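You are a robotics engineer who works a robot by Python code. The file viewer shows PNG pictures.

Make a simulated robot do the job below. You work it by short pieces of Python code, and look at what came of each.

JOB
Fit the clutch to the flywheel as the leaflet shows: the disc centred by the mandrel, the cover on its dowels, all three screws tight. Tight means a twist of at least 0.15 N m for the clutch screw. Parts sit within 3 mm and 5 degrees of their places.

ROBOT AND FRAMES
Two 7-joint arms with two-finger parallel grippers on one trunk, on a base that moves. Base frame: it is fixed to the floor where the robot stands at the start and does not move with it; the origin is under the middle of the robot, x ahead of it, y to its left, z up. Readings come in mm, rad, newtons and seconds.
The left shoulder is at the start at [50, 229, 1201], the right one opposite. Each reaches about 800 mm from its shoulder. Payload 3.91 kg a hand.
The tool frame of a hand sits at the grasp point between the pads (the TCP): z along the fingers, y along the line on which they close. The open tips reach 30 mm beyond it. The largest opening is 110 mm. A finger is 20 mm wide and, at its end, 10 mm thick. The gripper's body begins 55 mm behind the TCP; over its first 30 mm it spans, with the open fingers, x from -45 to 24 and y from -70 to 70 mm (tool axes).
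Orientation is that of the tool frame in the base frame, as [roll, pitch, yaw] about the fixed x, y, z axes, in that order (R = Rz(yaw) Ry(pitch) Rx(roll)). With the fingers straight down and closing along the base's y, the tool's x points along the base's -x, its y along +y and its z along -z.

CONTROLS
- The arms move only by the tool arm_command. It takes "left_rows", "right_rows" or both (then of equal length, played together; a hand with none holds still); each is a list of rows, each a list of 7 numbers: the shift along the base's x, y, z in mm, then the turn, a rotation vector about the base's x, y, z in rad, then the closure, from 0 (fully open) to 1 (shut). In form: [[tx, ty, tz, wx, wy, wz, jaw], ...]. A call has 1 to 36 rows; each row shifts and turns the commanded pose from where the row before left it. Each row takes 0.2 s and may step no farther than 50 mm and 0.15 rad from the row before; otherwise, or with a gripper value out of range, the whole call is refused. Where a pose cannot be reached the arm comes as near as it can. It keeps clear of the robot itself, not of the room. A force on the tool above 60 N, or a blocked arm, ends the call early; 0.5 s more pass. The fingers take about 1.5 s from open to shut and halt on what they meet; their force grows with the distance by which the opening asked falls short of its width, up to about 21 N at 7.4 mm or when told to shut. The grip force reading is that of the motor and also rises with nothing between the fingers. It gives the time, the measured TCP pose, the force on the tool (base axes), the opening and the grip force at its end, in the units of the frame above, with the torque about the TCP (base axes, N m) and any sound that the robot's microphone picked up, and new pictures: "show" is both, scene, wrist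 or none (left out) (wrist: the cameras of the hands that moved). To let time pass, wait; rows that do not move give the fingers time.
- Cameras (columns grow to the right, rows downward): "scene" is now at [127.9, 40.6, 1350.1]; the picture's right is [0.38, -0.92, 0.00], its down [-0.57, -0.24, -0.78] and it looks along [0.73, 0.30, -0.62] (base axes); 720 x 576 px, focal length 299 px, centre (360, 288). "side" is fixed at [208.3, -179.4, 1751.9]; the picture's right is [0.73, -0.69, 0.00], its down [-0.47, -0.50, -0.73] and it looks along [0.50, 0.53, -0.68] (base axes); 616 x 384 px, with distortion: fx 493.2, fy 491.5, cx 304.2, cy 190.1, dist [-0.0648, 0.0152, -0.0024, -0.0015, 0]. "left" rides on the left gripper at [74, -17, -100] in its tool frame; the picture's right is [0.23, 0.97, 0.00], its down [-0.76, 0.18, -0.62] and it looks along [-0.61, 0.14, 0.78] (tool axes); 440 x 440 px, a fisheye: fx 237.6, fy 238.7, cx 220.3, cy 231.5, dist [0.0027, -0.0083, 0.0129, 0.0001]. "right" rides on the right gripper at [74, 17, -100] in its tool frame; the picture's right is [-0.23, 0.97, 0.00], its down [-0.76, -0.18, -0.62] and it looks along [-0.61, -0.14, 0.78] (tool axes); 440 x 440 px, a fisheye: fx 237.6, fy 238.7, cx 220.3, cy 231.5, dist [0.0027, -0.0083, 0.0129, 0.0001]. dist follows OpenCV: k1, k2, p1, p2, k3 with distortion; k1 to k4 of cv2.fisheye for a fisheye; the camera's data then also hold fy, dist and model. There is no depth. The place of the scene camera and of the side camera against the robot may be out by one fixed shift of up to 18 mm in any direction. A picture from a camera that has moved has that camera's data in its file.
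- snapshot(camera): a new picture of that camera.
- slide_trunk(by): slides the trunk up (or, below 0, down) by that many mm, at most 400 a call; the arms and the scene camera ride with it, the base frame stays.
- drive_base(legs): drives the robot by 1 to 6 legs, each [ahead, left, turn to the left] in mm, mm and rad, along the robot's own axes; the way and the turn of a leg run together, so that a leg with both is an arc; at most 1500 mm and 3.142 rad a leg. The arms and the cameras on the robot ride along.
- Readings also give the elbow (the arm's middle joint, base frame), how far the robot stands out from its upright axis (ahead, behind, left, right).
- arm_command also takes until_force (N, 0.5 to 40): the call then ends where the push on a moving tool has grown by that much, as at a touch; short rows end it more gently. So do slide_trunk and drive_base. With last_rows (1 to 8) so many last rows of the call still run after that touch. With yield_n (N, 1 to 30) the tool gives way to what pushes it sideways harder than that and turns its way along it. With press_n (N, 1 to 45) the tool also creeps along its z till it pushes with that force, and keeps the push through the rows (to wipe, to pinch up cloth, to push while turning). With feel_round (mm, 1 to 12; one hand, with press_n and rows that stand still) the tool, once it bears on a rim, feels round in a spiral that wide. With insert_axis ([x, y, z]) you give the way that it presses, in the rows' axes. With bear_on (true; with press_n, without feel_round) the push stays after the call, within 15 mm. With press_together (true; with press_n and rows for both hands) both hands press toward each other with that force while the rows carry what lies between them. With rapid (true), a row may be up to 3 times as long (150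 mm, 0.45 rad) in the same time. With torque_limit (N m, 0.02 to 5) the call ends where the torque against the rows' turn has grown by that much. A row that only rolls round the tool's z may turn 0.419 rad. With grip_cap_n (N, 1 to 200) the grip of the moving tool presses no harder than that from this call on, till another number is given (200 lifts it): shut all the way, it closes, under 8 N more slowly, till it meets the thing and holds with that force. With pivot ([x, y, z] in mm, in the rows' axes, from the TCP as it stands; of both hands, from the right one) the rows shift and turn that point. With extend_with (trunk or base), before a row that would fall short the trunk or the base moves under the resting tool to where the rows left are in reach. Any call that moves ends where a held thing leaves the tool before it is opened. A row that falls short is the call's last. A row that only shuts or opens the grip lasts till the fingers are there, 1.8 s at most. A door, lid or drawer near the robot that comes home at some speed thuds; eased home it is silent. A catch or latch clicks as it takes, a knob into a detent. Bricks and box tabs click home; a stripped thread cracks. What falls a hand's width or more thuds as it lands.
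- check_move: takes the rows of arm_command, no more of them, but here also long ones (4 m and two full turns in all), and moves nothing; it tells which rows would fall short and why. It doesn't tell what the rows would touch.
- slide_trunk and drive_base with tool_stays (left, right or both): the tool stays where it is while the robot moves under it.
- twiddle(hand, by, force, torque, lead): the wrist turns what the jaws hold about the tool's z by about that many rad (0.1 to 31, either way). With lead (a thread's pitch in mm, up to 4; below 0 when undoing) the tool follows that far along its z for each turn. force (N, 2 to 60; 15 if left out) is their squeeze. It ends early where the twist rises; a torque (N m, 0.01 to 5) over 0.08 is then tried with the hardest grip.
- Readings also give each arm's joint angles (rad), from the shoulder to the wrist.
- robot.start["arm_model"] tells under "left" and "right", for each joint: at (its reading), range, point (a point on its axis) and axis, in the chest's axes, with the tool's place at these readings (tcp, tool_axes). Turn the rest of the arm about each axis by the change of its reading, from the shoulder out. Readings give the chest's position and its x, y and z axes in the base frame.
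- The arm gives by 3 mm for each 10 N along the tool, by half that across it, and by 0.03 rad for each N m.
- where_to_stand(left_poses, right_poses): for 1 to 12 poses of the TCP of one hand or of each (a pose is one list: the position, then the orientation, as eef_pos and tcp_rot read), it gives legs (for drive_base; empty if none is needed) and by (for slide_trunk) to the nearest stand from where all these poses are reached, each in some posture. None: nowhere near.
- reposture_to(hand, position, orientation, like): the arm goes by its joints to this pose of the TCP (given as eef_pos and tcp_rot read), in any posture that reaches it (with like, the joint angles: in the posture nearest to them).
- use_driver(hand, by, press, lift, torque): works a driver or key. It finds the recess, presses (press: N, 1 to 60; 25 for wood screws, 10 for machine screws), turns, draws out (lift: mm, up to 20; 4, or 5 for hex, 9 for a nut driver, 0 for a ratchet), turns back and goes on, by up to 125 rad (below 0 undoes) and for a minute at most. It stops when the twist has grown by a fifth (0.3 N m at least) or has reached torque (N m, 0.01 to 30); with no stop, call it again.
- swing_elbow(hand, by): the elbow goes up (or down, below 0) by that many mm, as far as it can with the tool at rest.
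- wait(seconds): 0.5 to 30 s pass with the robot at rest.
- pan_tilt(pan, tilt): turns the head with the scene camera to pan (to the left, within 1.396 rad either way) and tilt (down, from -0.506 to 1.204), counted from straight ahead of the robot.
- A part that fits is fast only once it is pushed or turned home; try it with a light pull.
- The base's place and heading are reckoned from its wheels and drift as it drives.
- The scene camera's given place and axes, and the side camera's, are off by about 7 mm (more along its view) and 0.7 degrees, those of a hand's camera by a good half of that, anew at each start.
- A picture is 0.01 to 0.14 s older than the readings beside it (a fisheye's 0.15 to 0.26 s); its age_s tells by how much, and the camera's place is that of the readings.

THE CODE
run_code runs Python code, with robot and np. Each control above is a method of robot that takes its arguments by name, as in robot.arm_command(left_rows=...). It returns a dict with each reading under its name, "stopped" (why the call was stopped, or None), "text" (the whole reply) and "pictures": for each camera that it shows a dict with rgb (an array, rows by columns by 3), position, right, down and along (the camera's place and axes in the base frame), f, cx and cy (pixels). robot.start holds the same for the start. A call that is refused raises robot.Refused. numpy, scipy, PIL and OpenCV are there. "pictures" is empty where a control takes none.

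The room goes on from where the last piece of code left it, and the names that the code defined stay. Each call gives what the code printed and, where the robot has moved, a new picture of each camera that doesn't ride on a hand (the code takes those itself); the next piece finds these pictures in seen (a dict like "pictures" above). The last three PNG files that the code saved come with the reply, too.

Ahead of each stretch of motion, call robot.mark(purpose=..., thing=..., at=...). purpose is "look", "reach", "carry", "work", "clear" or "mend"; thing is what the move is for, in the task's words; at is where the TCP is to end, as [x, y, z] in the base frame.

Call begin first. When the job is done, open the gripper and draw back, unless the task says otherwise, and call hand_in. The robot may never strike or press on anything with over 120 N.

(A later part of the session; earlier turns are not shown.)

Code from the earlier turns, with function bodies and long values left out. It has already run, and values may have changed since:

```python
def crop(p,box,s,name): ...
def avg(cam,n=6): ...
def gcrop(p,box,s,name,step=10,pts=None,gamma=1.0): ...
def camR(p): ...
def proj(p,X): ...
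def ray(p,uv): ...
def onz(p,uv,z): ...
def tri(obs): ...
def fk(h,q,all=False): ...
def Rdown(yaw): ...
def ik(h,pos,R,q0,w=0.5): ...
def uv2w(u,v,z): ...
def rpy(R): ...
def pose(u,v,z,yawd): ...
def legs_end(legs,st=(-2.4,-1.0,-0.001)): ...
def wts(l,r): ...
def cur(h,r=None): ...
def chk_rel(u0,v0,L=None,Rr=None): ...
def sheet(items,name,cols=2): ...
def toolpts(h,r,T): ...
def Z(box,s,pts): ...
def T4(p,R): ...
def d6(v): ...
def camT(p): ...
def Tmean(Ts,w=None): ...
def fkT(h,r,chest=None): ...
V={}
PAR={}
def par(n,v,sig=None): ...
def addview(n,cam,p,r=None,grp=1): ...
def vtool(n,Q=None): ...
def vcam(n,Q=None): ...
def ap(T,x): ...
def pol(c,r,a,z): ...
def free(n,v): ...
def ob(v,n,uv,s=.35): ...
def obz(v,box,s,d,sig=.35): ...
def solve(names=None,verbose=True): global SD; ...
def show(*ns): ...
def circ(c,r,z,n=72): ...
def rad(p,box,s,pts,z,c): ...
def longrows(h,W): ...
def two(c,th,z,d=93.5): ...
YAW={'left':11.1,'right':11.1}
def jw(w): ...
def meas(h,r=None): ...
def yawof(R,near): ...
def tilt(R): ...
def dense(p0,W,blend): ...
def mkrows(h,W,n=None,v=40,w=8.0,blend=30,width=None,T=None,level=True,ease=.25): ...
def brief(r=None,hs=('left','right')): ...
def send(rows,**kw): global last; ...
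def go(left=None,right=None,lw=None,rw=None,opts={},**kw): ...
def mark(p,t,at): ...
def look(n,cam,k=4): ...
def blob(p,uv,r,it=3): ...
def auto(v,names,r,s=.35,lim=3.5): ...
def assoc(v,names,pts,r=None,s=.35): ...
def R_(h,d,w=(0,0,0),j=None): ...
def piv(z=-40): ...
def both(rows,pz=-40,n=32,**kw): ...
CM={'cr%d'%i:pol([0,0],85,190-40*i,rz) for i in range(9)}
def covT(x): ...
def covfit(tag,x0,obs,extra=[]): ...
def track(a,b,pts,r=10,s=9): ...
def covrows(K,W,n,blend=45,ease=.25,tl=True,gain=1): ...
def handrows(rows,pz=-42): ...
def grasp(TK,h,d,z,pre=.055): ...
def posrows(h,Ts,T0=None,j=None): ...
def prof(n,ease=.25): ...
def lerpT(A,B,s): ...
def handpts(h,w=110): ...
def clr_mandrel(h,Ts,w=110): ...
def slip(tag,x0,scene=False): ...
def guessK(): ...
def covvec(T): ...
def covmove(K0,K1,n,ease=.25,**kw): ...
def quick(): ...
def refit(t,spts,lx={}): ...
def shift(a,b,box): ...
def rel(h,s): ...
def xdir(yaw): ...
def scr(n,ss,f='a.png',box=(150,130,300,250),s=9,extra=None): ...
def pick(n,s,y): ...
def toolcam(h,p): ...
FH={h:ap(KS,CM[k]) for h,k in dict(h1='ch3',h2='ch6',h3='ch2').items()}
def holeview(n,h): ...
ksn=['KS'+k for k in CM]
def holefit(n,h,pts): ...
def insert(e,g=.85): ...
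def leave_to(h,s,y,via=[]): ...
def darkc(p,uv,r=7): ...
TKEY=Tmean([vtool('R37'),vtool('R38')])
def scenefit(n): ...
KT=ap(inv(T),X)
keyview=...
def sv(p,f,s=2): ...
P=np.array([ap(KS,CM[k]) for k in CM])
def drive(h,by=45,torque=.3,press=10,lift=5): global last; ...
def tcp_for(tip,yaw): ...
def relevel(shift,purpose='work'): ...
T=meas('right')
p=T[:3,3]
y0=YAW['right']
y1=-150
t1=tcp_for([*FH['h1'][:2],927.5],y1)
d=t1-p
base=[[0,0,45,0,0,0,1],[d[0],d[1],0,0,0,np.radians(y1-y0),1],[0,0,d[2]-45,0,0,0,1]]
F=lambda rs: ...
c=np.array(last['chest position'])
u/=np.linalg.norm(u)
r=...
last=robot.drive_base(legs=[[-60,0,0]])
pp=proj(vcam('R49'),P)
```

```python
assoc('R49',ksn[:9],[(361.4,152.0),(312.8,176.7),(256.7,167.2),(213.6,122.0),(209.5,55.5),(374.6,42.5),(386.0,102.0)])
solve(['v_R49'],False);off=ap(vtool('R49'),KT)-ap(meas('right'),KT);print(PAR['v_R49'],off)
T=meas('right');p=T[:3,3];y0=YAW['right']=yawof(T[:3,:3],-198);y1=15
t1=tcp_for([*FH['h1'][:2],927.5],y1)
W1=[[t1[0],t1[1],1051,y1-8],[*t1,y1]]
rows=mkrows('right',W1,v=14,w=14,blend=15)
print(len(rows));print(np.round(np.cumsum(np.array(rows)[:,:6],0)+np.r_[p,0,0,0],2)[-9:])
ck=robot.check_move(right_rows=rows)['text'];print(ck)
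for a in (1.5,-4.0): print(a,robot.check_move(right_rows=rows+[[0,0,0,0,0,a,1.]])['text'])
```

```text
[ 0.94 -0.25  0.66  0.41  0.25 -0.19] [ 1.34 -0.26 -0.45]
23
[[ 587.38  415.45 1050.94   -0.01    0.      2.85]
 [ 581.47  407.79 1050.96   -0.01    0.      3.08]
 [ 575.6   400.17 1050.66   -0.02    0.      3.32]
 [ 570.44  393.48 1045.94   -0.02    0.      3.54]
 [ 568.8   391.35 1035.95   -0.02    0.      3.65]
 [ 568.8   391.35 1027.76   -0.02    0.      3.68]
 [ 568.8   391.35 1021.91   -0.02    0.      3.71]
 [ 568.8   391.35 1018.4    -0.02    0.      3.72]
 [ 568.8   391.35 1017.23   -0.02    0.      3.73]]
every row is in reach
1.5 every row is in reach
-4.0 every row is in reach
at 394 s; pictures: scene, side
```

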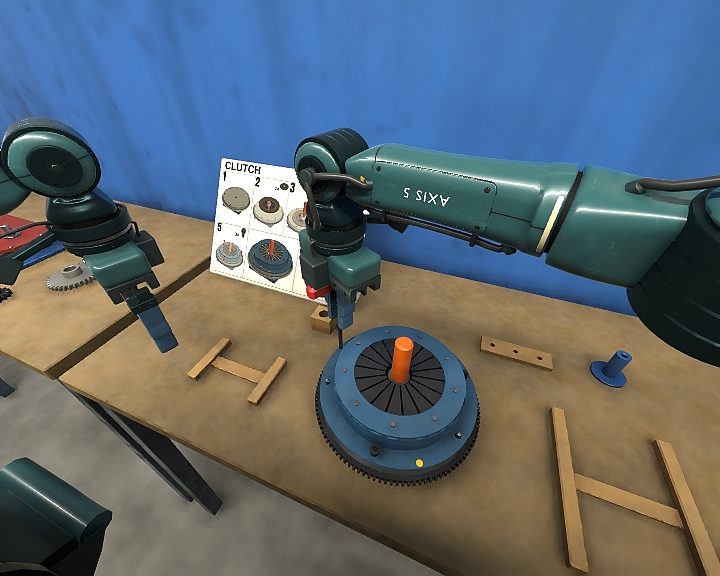

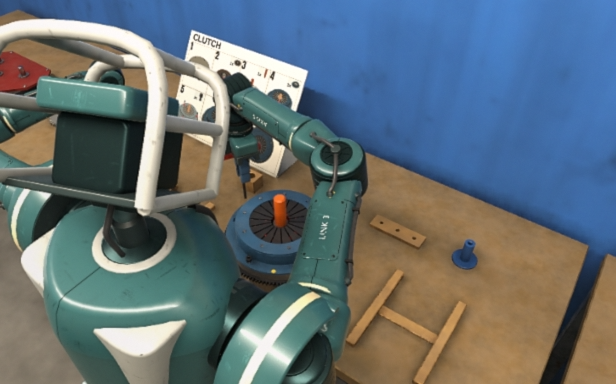

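```python
mark('carry','hex key',t1)
send({'right':rows},rapid=True)
look('R50','right');keyview('R50','h1','a.png',top=921)
print('tip',ap(meas('right'),KT),FH['h1'])
sv(V['R50']['p'],'b.png')
print(dict(zip(CM,proj(vcam('R50'),P).round(1).tolist())))
```

```text
t 398.8 stopped: None chest [291.3, 249.5, 1190.8]
right [ 570.07  389.96 1015.93] yaw 15.09 tilt [ 1.13 -2.25] F [-1.3, -0.5, -1.3] M [0.02, 0.01, 0.02] w 15.3 g 20.6 q [1.6, 0.003, -1.546, 1.84, -1.538, 1.587, -1.374]
  >> ["right joints allow a turn about the tool's z of: [4.363, -1.571]"]
tip [571.37 390.22 926.2 ] [569.9  391.51 909.  ]
{'cr0': [213.5, 205.2], 'cr1': [280.2, 206.1], 'cr2': [316.2, 238.8], 'cr3': [310.9, 276.1], 'cr4': [279.5, 302.0], 'cr5': [236.8, 311.5], 'cr6': [194.9, 303.0], 'cr7': [166.3, 277.0], 'cr8': [167.8, 238.4], 'ch1': [144.5, 226.7], 'ch2': [174.5, 284.4], 'ch3': [224.5, 155.8], 'ch4': [328.8, 208.3], 'ch5': [247.6, 300.8], 'ch6': [314.5, 267.3], 'cy': [165.5, 176.2]}
at 399 s; pictures: scene, side, a.png, b.png
```

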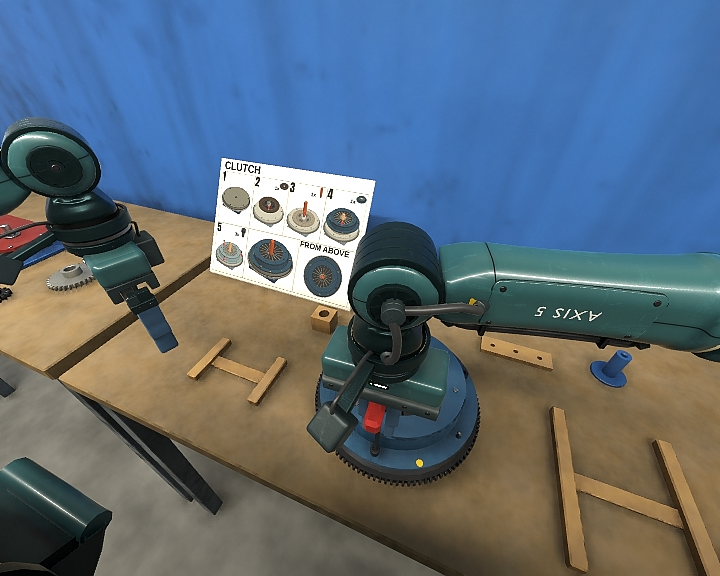

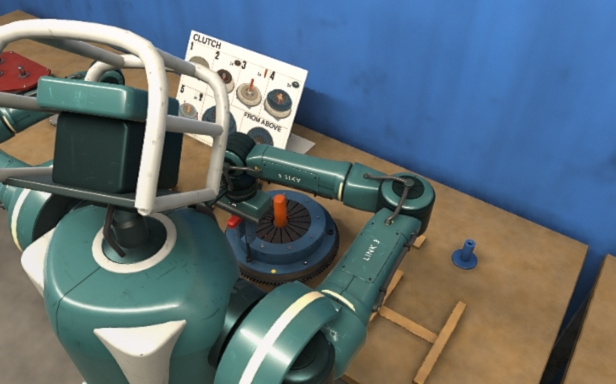

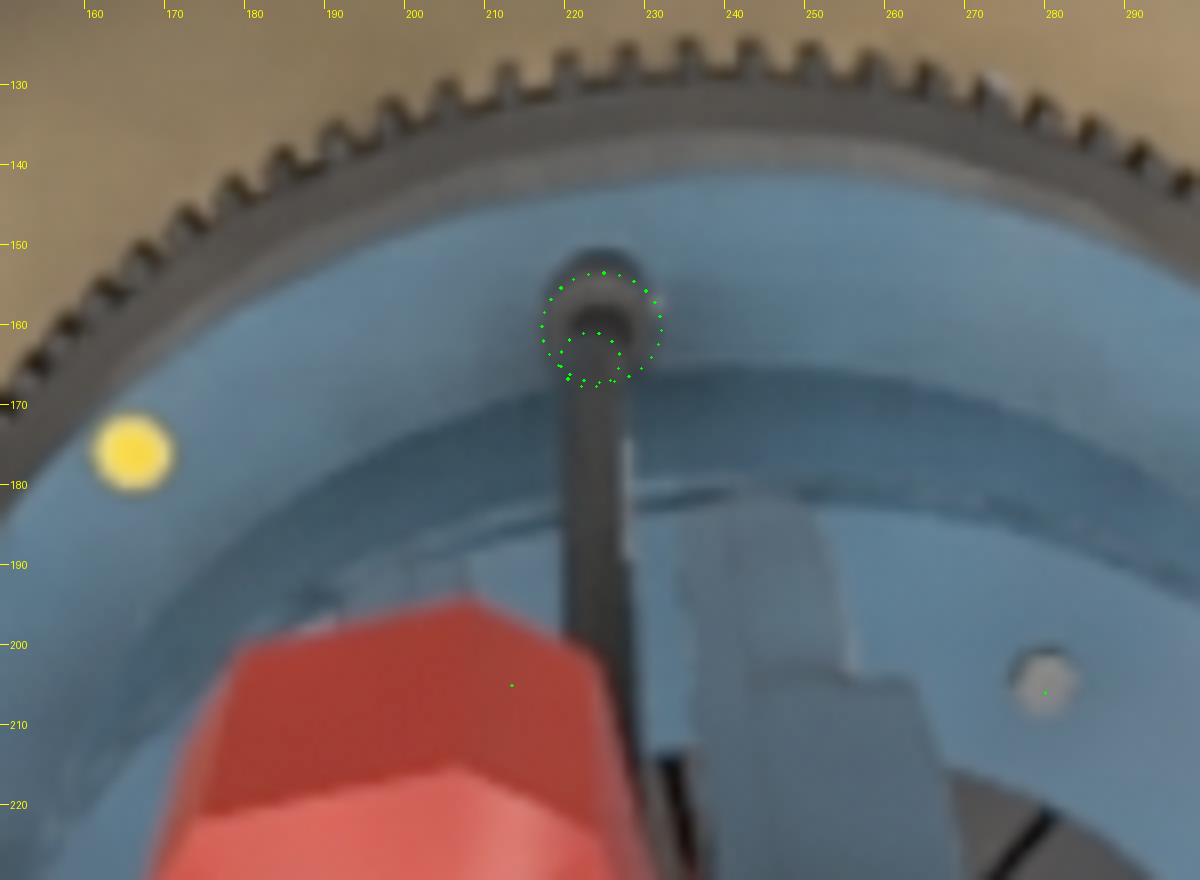

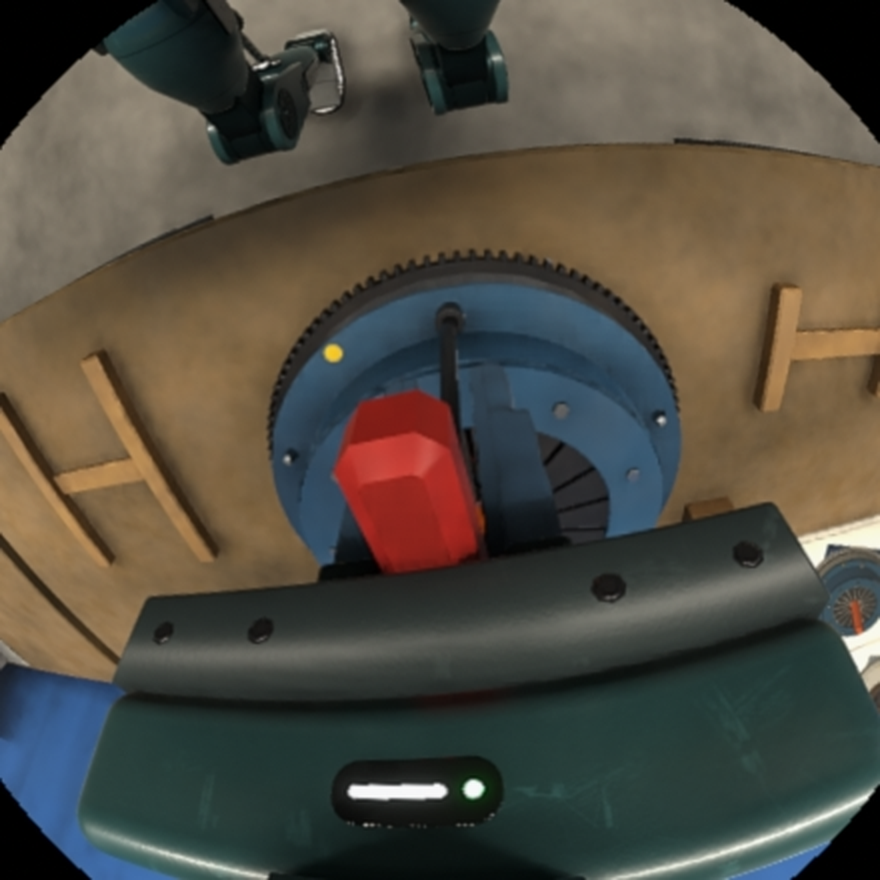

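```python
assoc('R50',ksn[:9]+['KScy'],[(280.2,205.0),(316.3,237.6),(166.1,176.1)]);solve(['v_R50'],False);print(PAR['v_R50'])
s=onz(vcam('R50'),(224.6,160.4),921);tip=ap(vtool('R50'),KT);d=s-tip;print(s,tip,d)
goal=ap(meas('right'),KT)+d
mark('reach','clutch screw',meas('right')[:3,3]+[d[0],d[1],0])
send({'right':[R_('right',[d[0]*.36,d[1]*.36,0])]*2})
tip=ap(meas('right'),KT);print('tip',tip,'off',goal-tip)
if np.linalg.norm((goal-tip)[:2])<1.3:
    drive('h1')
look('R51','right');keyview('R51','h1','a.png',top=918)
```

```text
[-0.18 -0.3  -0.9  -0.24 -0.16  0.7 ]
[570.36 391.22 921.  ] [571.6  390.   927.61] [-1.24  1.21 -6.61]
t 399.5 stopped: None chest [291.3, 249.5, 1190.8]
right [ 568.47  391.83 1015.49] yaw 14.95 tilt [ 2.1  -1.74] F [0.2, 0.6, -0.8] M [-0.02, -0.02, 0.01] w 15.3 g 21.5 q [1.599, -0.002, -1.546, 1.838, -1.539, 1.585, -1.368]
  >> ["right joints allow a turn about the tool's z of: [4.363, -1.571]"]
tip [569.72 392.17 925.76] off [ 0.41 -0.74 -6.17]
t 465.0 stopped: None chest [291.3, 249.6, 1190.8]
right [ 570.48  389.9  1016.05] yaw -207.50 tilt [  2.6  -18.86] F [0.6, -0.1, -0.3] M [0.0, 0.0, 0.0] w 15.3 g 20.9 q [1.588, 0.003, -1.538, 1.85, -1.564, 1.604, 2.52]
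  >> ['turned: 6.562']
tip [571.26 390.76 926.32] hole [569.9  391.51 909.  ] elbow [686.5, 114.8, 1198.9]
at 465 s; pictures: scene, side, a.png
```

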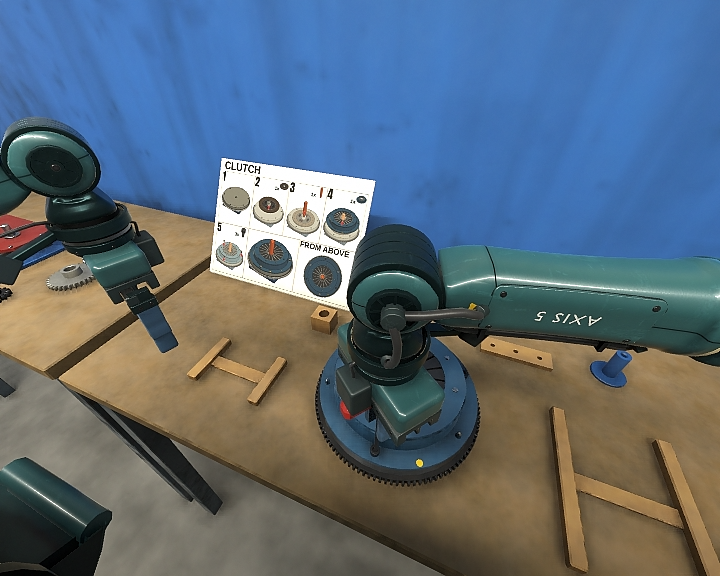

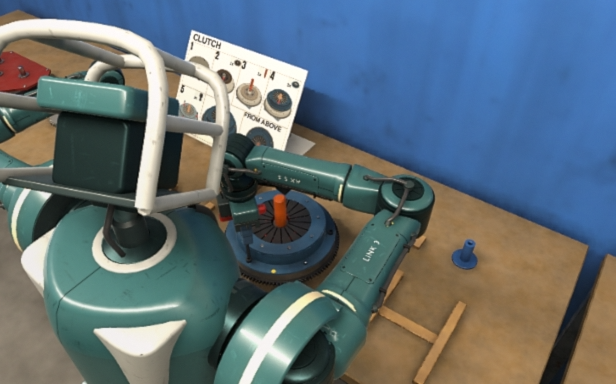

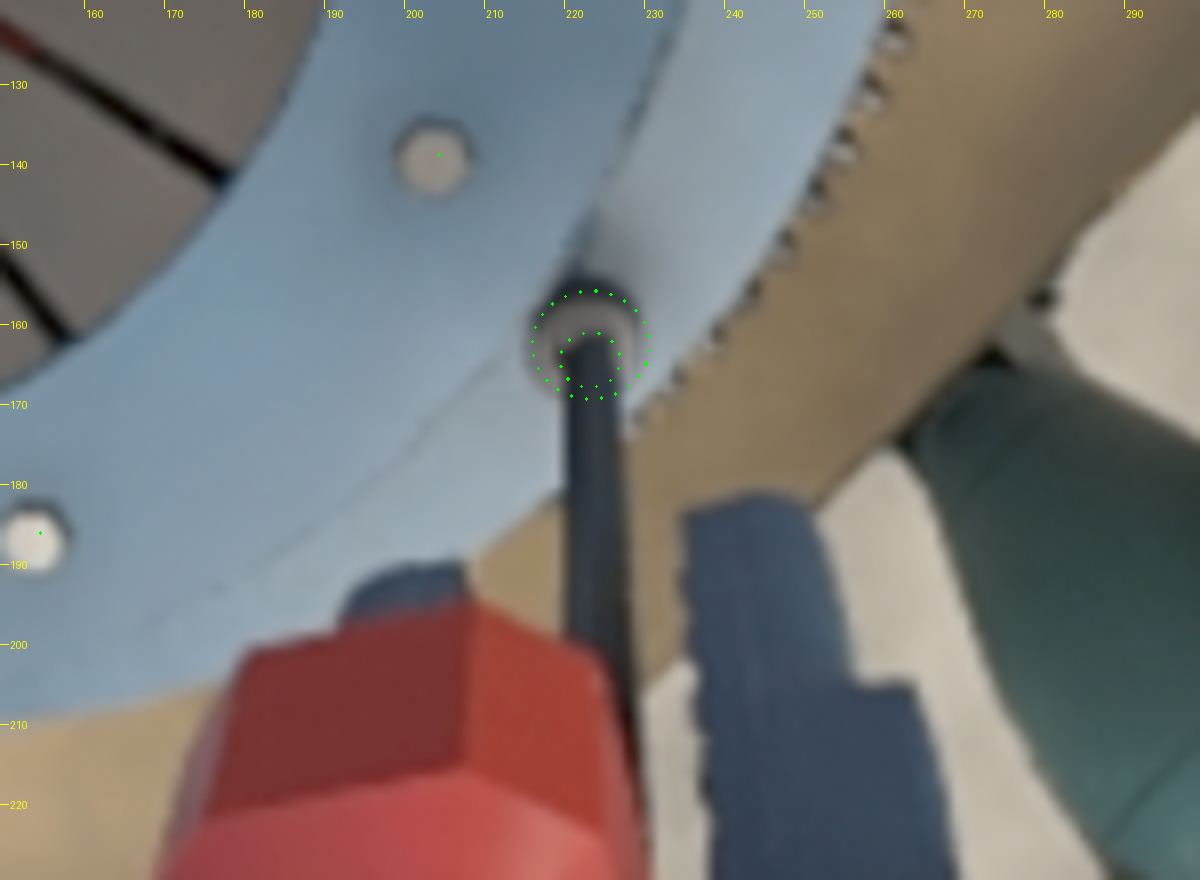

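```python
s=onz(vcam('R51'),(222.7,162.9),919.7);print(s,ap(vtool('R51'),KT))
relevel([-0.2,0.2,-1])
drive('h1')
look('R52','right');keyview('R52','h1','a.png',top=917)
```

```text
[570.64 391.66 919.7 ] [571.23 390.48 926.61]
t 466.1 stopped: None chest [291.5, 250.0, 1192.8]
right [ 572.29  390.54 1016.11] yaw -207.52 tilt [0.4  0.24] F [-0.3, -0.3, -0.1] M [0.01, -0.01, 0.01] w 15.3 g 21.0 q [1.618, 0.007, -1.566, 1.834, -1.524, 1.564, 2.501]
  >> ["right joints allow a turn about the tool's z of: [0.524, -5.411]"]
tip [571.35 391.2  926.38]
t 542.9 stopped: None chest [291.4, 250.2, 1192.8]
right [ 571.14  391.79 1011.82] yaw -204.16 tilt [ -5.17 -12.3 ] F [0.7, 0.1, -0.9] M [-0.02, 0.0, -0.05] w 15.3 g 21.2 q [1.564, -0.005, -1.536, 1.833, -1.578, 1.616, 2.452]
  >> ['turned: 2.112']
tip [571.29 391.9  922.08] hole [569.9  391.51 909.  ] elbow [681.0, 113.8, 1191.9]
at 543 s; pictures: scene, side, a.png
```

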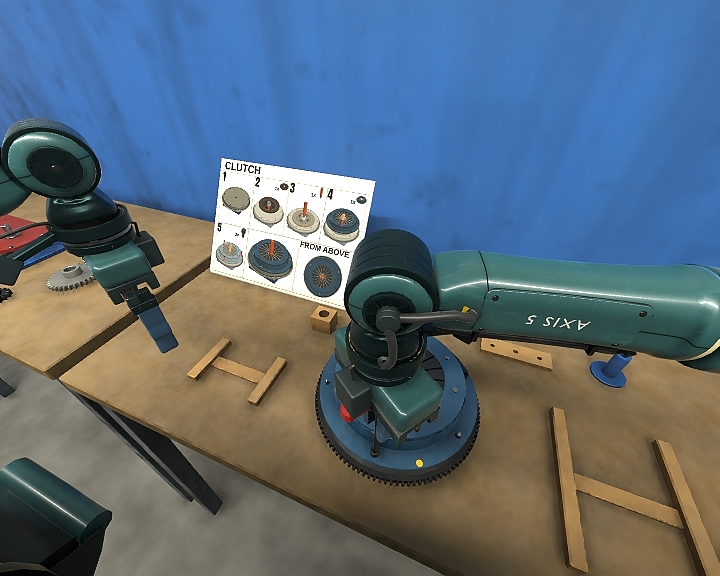

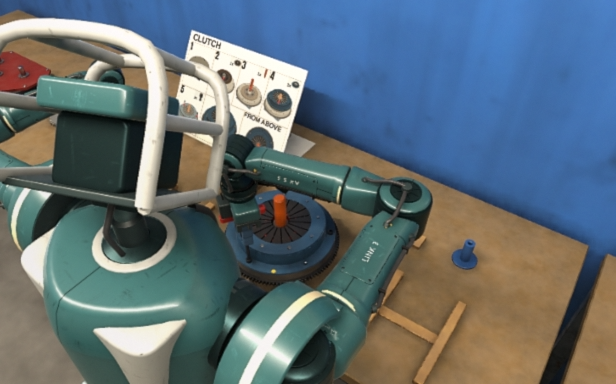

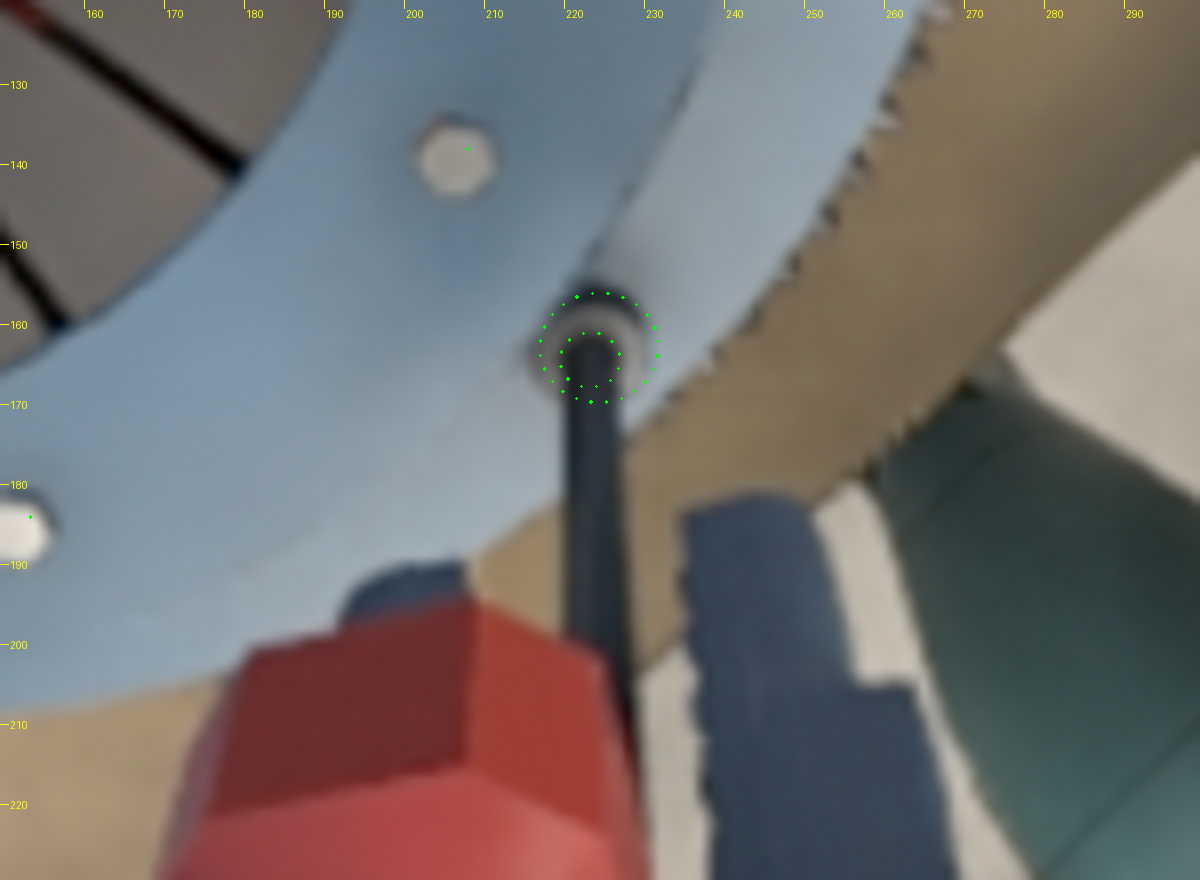

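```python
relevel([0,0,2])
drive('h1')
look('R53','right');keyview('R53','h1','a.png',top=917)
```

```text
t 543.9 stopped: None chest [291.4, 250.3, 1192.8]
right [ 571.76  391.67 1014.6 ] yaw -204.12 tilt [ 1.14 -8.6 ] F [0.1, 0.7, -1.2] M [-0.01, -0.02, -0.02] w 15.3 g 21.1 q [1.566, 0.002, -1.529, 1.838, -1.573, 1.614, 2.45]
  >> ["right joints allow a turn about the tool's z of: [0.524, -5.411]"]
tip [571.58 392.34 924.86]
t 583.2 stopped: the twist has grown chest [291.3, 250.2, 1192.7]
right [ 570.79  391.5  1004.4 ] yaw -183.69 tilt [  3.24 -13.4 ] F [-0.2, 0.3, 0.2] M [-0.01, -0.02, 0.0] w 15.2 g 20.7 q [1.529, -0.002, -1.532, 1.841, -1.614, 1.623, 2.098]
  >> ['turned: 4.328', 'stopped: the twist has grown']
tip [570.9  391.99 914.67] hole [569.9  391.51 909.  ] elbow [684.6, 112.7, 1181.2]
at 583 s; pictures: scene, side, a.png
```

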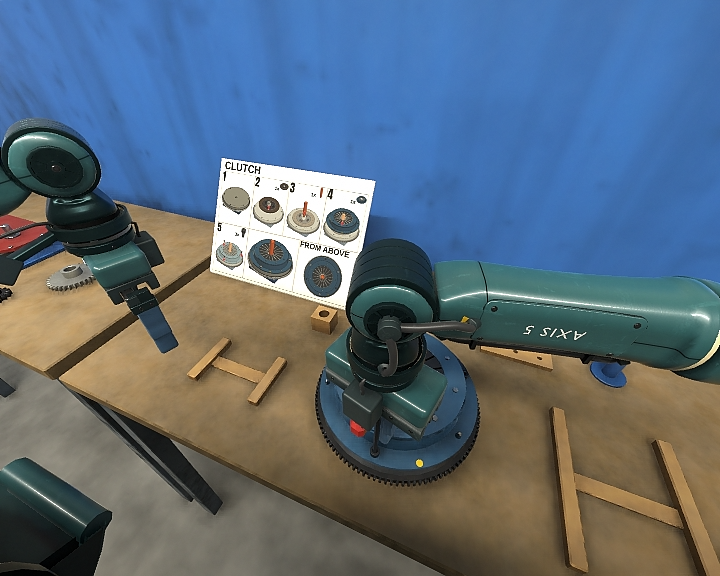

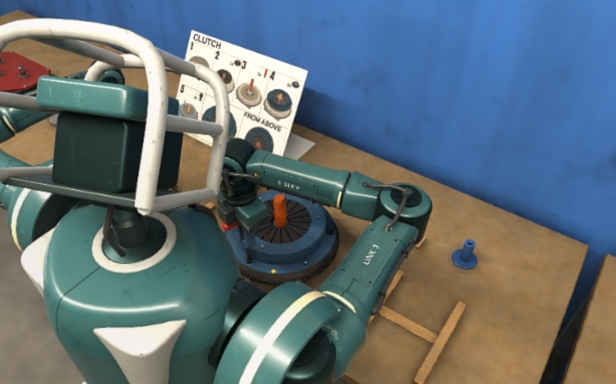

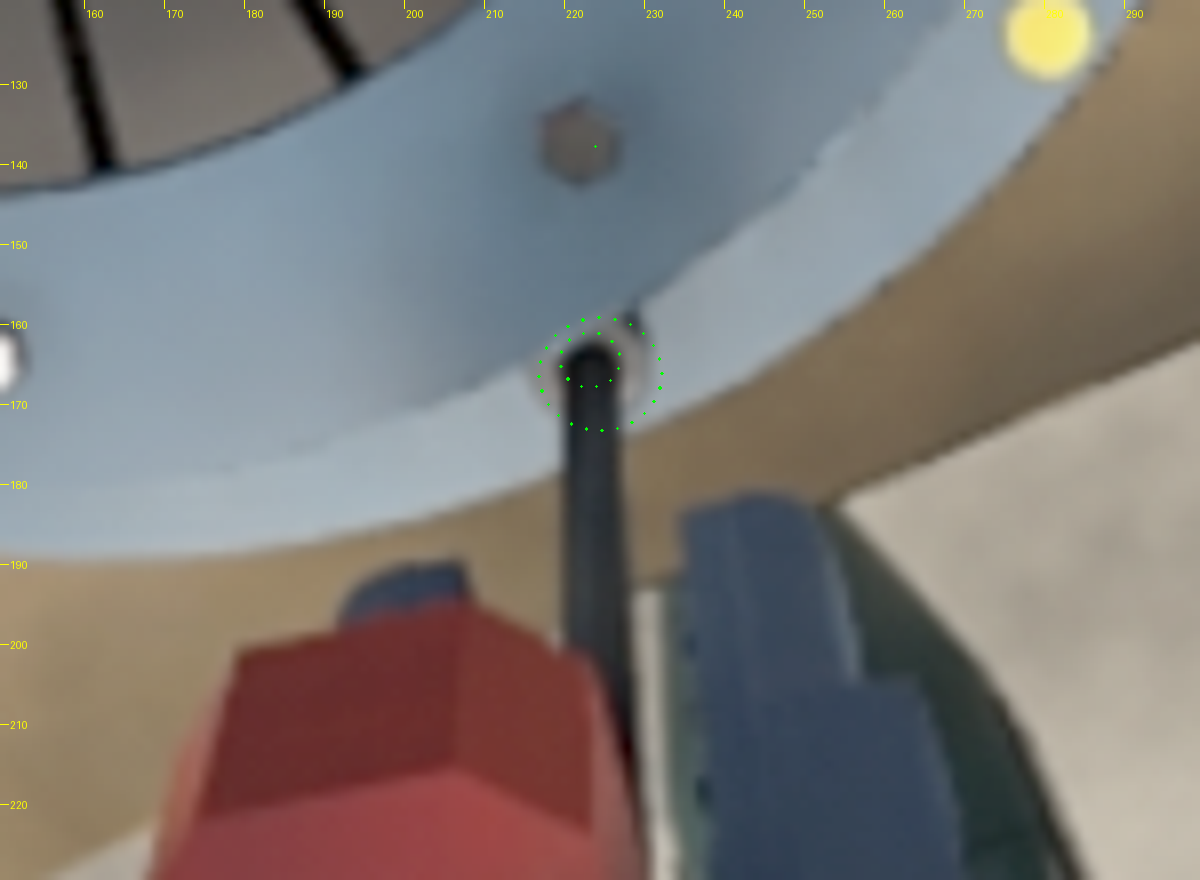

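```python
print(TKEY,PAR['ks'])
T=meas('right');p=T[:3,3];y0=YAW['right'];yk=-78.3
ks=np.r_[PAR['ks'][:2],901.]
tk=tcp_for([ks[0]+.3,ks[1]+.8,910],yk);print(tk)
Wk=[[p[0],p[1],1020,y0],[p[0],p[1],1056,y0+4],[780,230,1058,y0+60],[tk[0],tk[1],1035,yk-2],[*tk,yk]]
rows=mkrows('right',Wk,v=28,w=8,blend=22)
print(len(rows));print(np.round(np.cumsum(np.array(rows)[:,:6],0)+np.r_[p,0,0,0],2))
print(robot.check_move(right_rows=rows+[[0,0,-62.,0,0,0,1.]])['text'])
```

```text
[[ -0.2    0.98  -0.   968.93]
 [  0.98   0.2   -0.    96.25]
 [ -0.    -0.    -1.   938.45]
 [  0.     0.     0.     1.  ]] [969.25  95.44 900.99]
[969.46  97.35 999.73]
28
[[ 570.79  391.5  1006.34   -0.      0.     -0.  ]
 [ 570.79  391.5  1012.15   -0.      0.     -0.  ]
 [ 570.79  391.5  1021.84   -0.      0.      0.01]
 [ 570.79  391.5  1035.4    -0.      0.      0.03]
 [ 575.    388.25 1051.32   -0.      0.      0.08]
 [ 591.03  375.87 1056.19   -0.      0.      0.16]
 [ 610.97  360.48 1056.38   -0.      0.      0.26]
 [ 632.43  343.91 1056.59   -0.      0.      0.36]
 [ 653.9   327.34 1056.79   -0.01    0.      0.46]
 [ 675.37  310.77 1057.     -0.01    0.      0.56]
 [ 696.84  294.2  1057.2    -0.01    0.      0.66]
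 [ 718.3   277.63 1057.41   -0.01    0.      0.76]
 [ 739.77  261.06 1057.62   -0.01    0.      0.86]
 [ 761.24  244.48 1057.82   -0.01    0.      0.96]
 [ 782.9   228.19 1057.24   -0.01    0.      1.06]
 [ 804.93  212.54 1054.97   -0.01    0.01    1.15]
 [ 827.04  197.06 1052.29   -0.01    0.01    1.24]
 [ 849.14  181.59 1049.61   -0.01    0.01    1.32]
 [ 871.25  166.11 1046.92   -0.01    0.01    1.41]
 [ 893.36  150.63 1044.24   -0.01    0.01    1.5 ]
 [ 915.46  135.15 1041.55   -0.01    0.01    1.59]
 [ 935.99  120.78 1039.06   -0.01    0.01    1.67]
 [ 953.35  108.62 1036.87   -0.01    0.01    1.74]
 [ 966.05   99.73 1029.75   -0.02    0.01    1.8 ]
 [ 969.46   97.35 1017.17   -0.02    0.01    1.82]
 [ 969.46   97.35 1007.48   -0.02    0.01    1.83]
 [ 969.46   97.35 1001.67   -0.02    0.01    1.84]
 [ 969.46   97.35  999.73   -0.02    0.01    1.84]]
every row is in reach
at 583 s; pictures: scene, side
```

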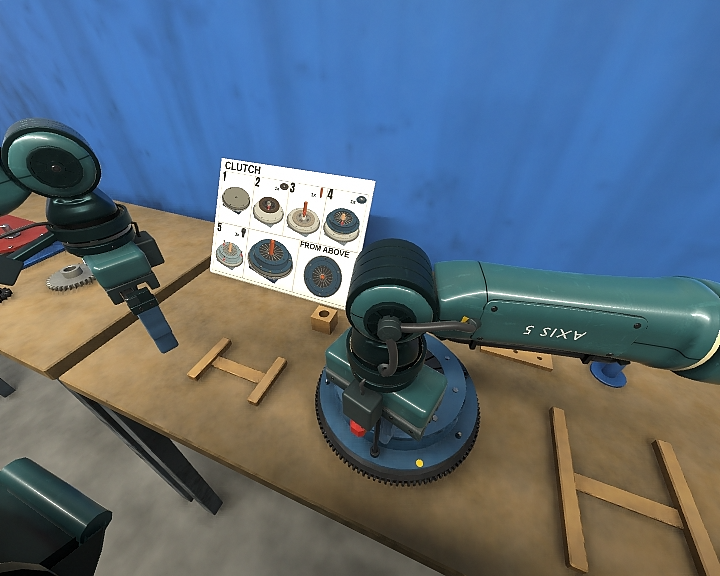

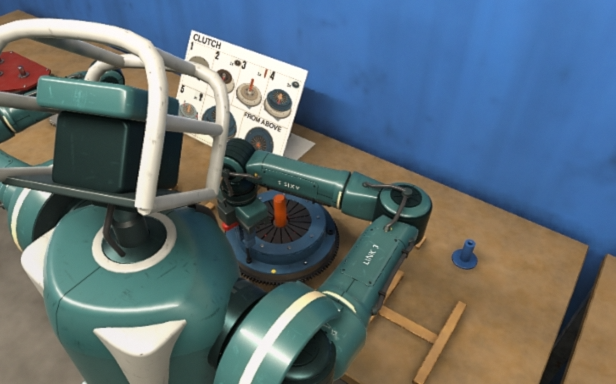

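```python
mark('carry','hex key',[tk[0],tk[1],939])
send({'right':rows})
look('R54','right');T=vtool('R54');print('tip',ap(T,KT))
gcrop(V['R54']['p'],(170,110,290,220),9,'a.png',pts=proj(vcam('R54'),np.vstack([ap(T,circ(KT,3.2,KT[2],12)),circ(ks,5.5,901,20)])),gamma=.65)
sv(V['R54']['p'],'b.png')
```

```text
t 589.1 stopped: None chest [291.4, 250.2, 1192.8]
right [970.69  97.71 999.65] yaw -78.37 tilt [-1.36 -1.08] F [0.8, -0.9, -0.6] M [-0.01, 0.0, 0.04] w 15.2 g 21.0 q [1.529, 0.412, -1.457, 0.668, -1.672, 1.6, -1.328]
  >> ["right joints allow a turn about the tool's z of: [4.363, -1.571]"]
tip [970.91  96.06 909.92]
at 589 s; pictures: scene, side, a.png, b.png
```

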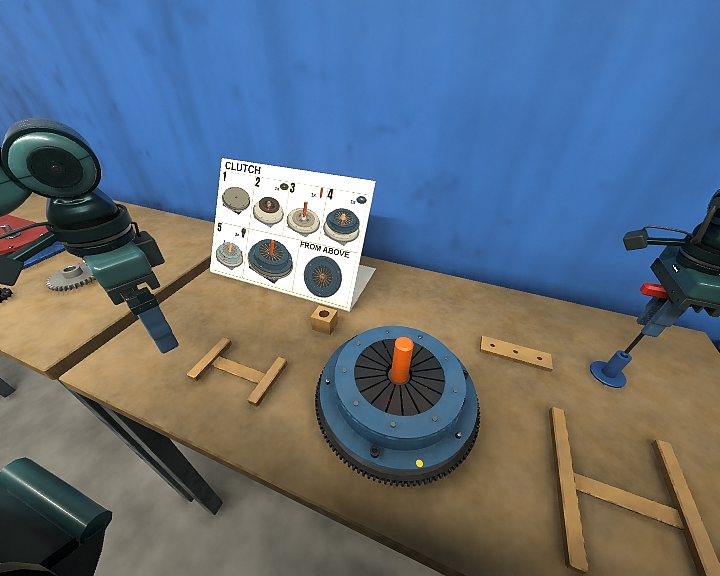

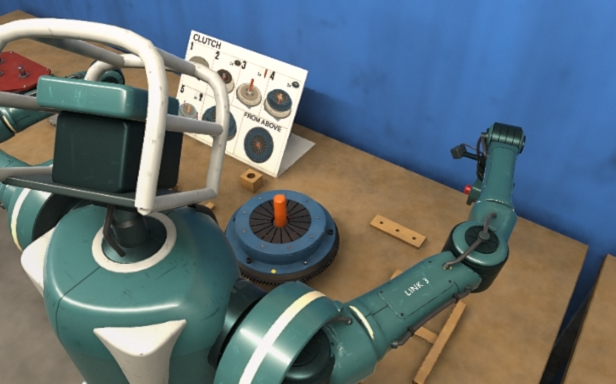

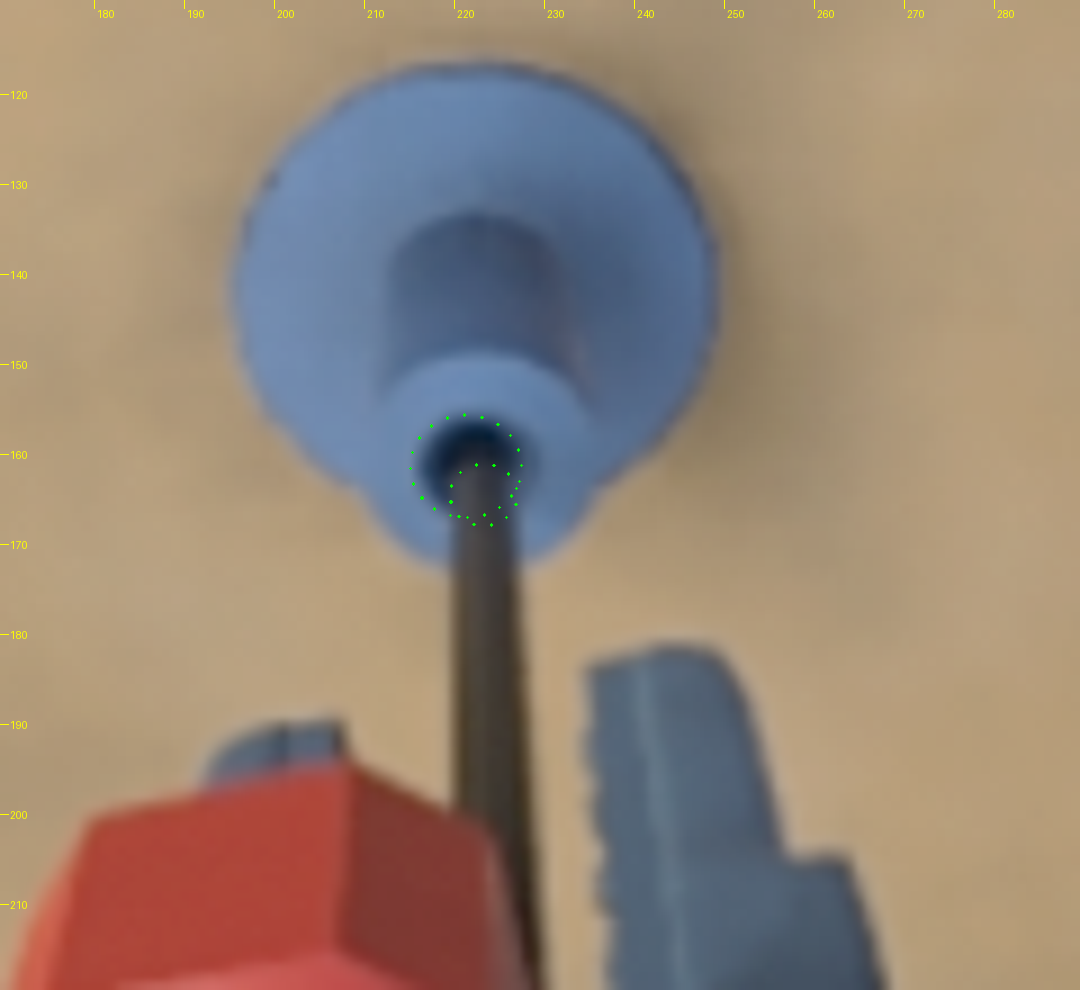

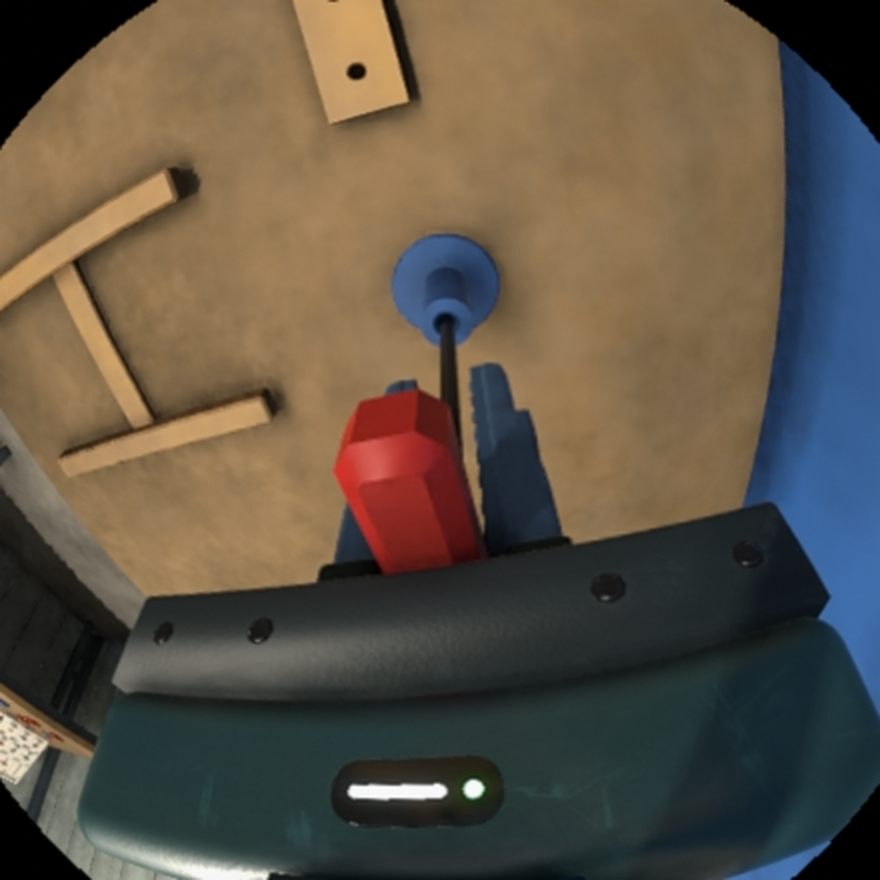

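```python
s=onz(vcam('R54'),(222.9,160.8),901);tip=ap(vtool('R54'),KT);d=s-tip;print(s,d)
p=meas('right')[:3,3]
mark('carry','hex key',[p[0]+d[0],p[1]+d[1],938.5])
rows=[R_('right',[d[0]/2+.2,d[1]/2,-3])]+[R_('right',[d[0]/2+.2,d[1]/2,-4.5])]+[R_('right',[0,0,-5])]*10+[R_('right',[0,0,-2]),R_('right',[0,0,-1.2]),R_('right',[0,0,-.8])]
send({'right':rows},until_force=4)
look('R55','right');sv(V['R55']['p'],'a.png')
look('S55','scene');gcrop(V['S55']['p'],(560,270,720,410),7,'b.png',gamma=.7)
```

```text
[970.7   95.96 901.  ] [-0.21 -0.1  -8.92]
t 592.3 stopped: None chest [291.5, 250.2, 1192.8]
right [970.25  97.06 938.62] yaw -78.40 tilt [-2.12 -0.58] F [-0.3, 1.5, -0.5] M [-0.02, -0.01, -0.02] w 15.2 g 21.2 q [1.431, 0.394, -1.471, 0.628, -1.686, 1.494, -1.347]
  >> ["right joints allow a turn about the tool's z of: [4.363, -1.571]"]
at 592 s; pictures: scene, side, a.png, b.png
```

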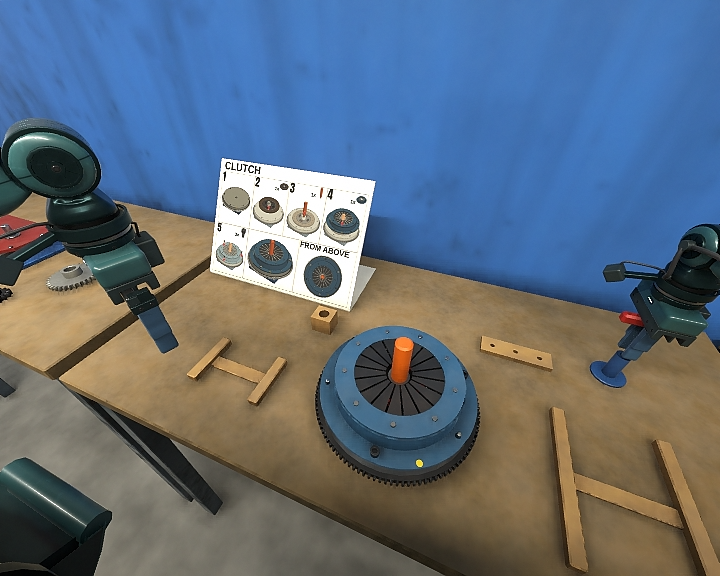

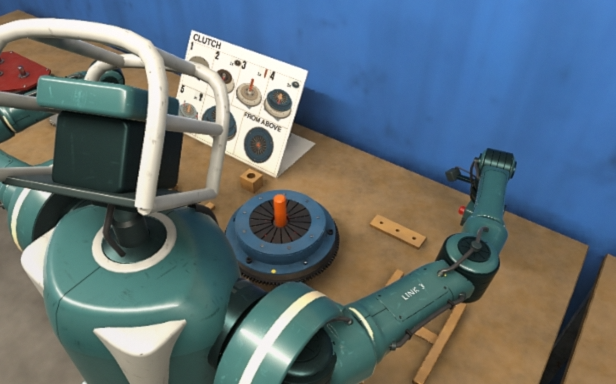

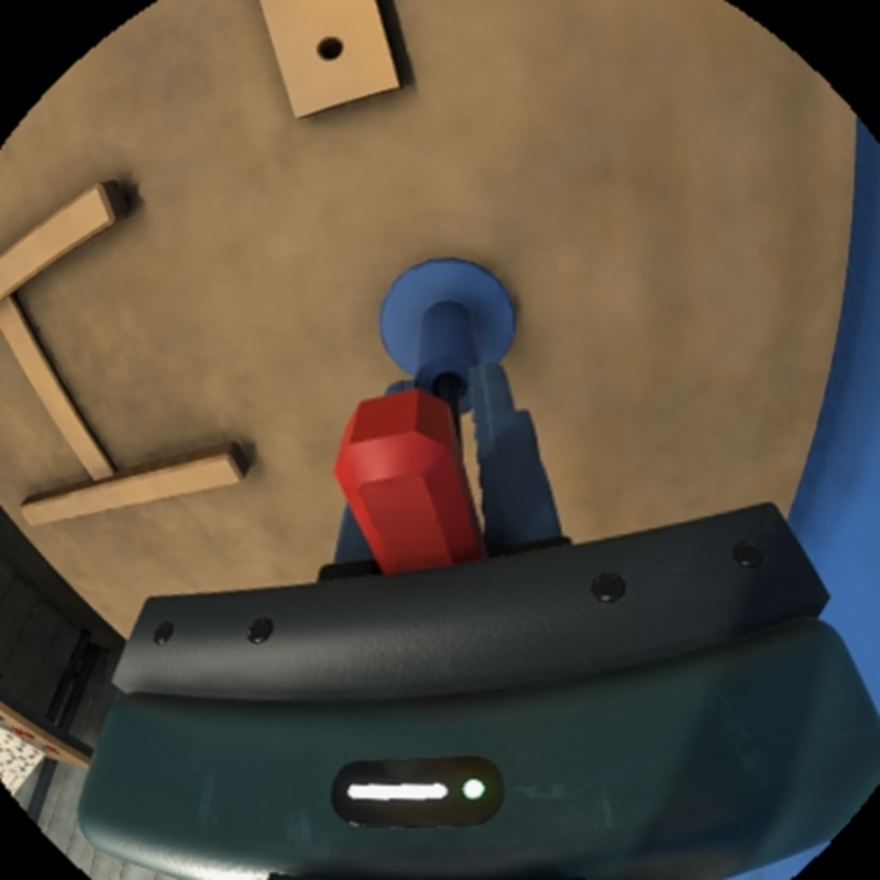

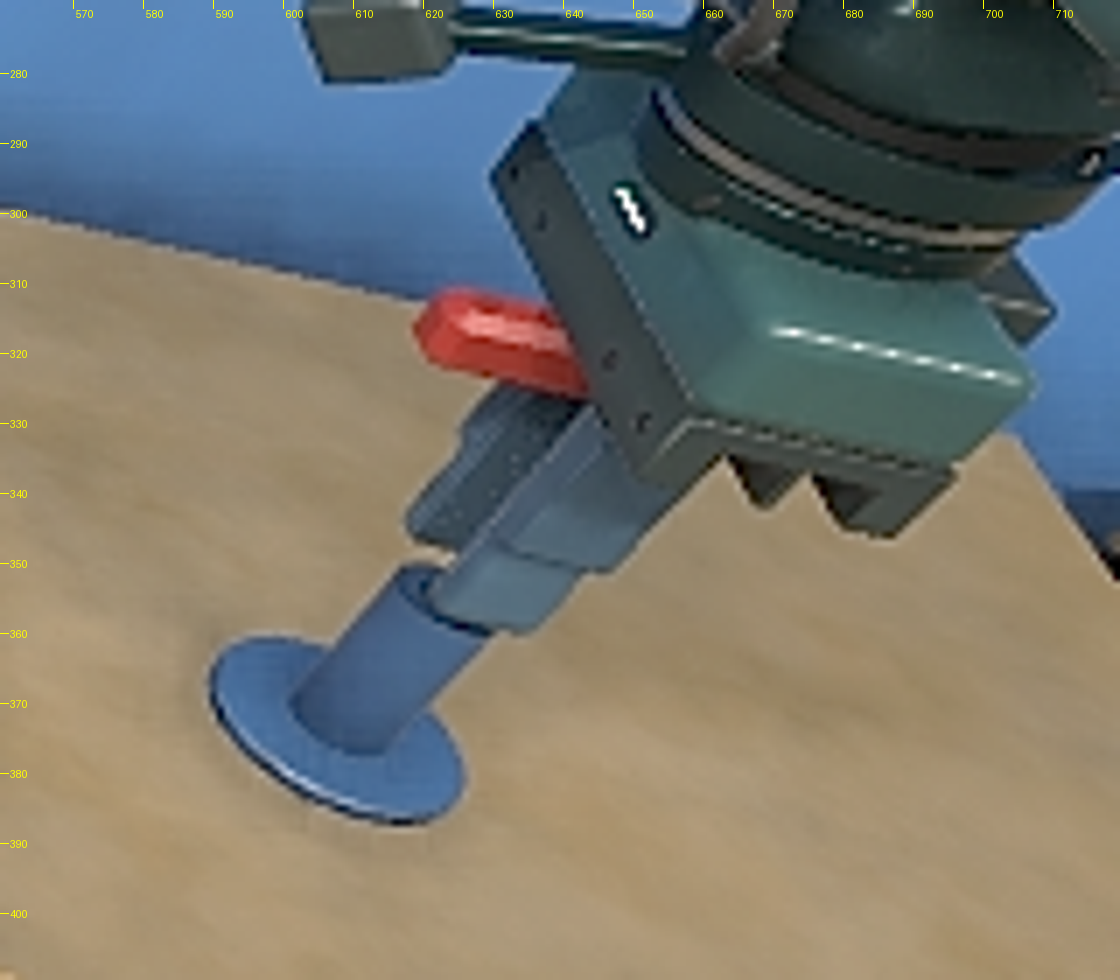

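```python
p=meas('right')[:3,3];y0=YAW['right']
end=[820,90,1085]
mark('clear','hex key',end)
j=jw(42)
rows=[R_('right',[0,0,0],j=j)]+mkrows('right',[[p[0],p[1],1065,y0],[*end,y0]],v=28,blend=20,width=42)
z=p[2]
for r in rows:
    z+=r[2]
    if z>1045: r[6]=0.0
print(len(rows),robot.check_move(right_rows=rows)['text'])
send({'right':rows})
look('S56','scene');look('R56','right')
gcrop(V['S56']['p'],(290,290,690,500),3,'a.png',gamma=.75)
gcrop(V['S56']['p'],(305,315,495,495),6,'b.png',gamma=.7)
sv(V['R56']['p'],'c.png')
```

```text
14 every row is in reach
t 595.9 stopped: None chest [291.3, 250.1, 1192.8]
right [ 821.06   89.64 1084.19] yaw -78.37 tilt [-0.67  0.76] F [-0.5, -0.1, 0.5] M [0.02, -0.01, 0.01] w 109.9 g 0.1 q [1.609, 0.855, -1.367, 1.63, -1.531, 1.803, -0.798]
  >> ["right joints allow a turn about the tool's z of: [3.665, -2.094]"]
at 596 s; pictures: scene, side, a.png, b.png, c.png
```

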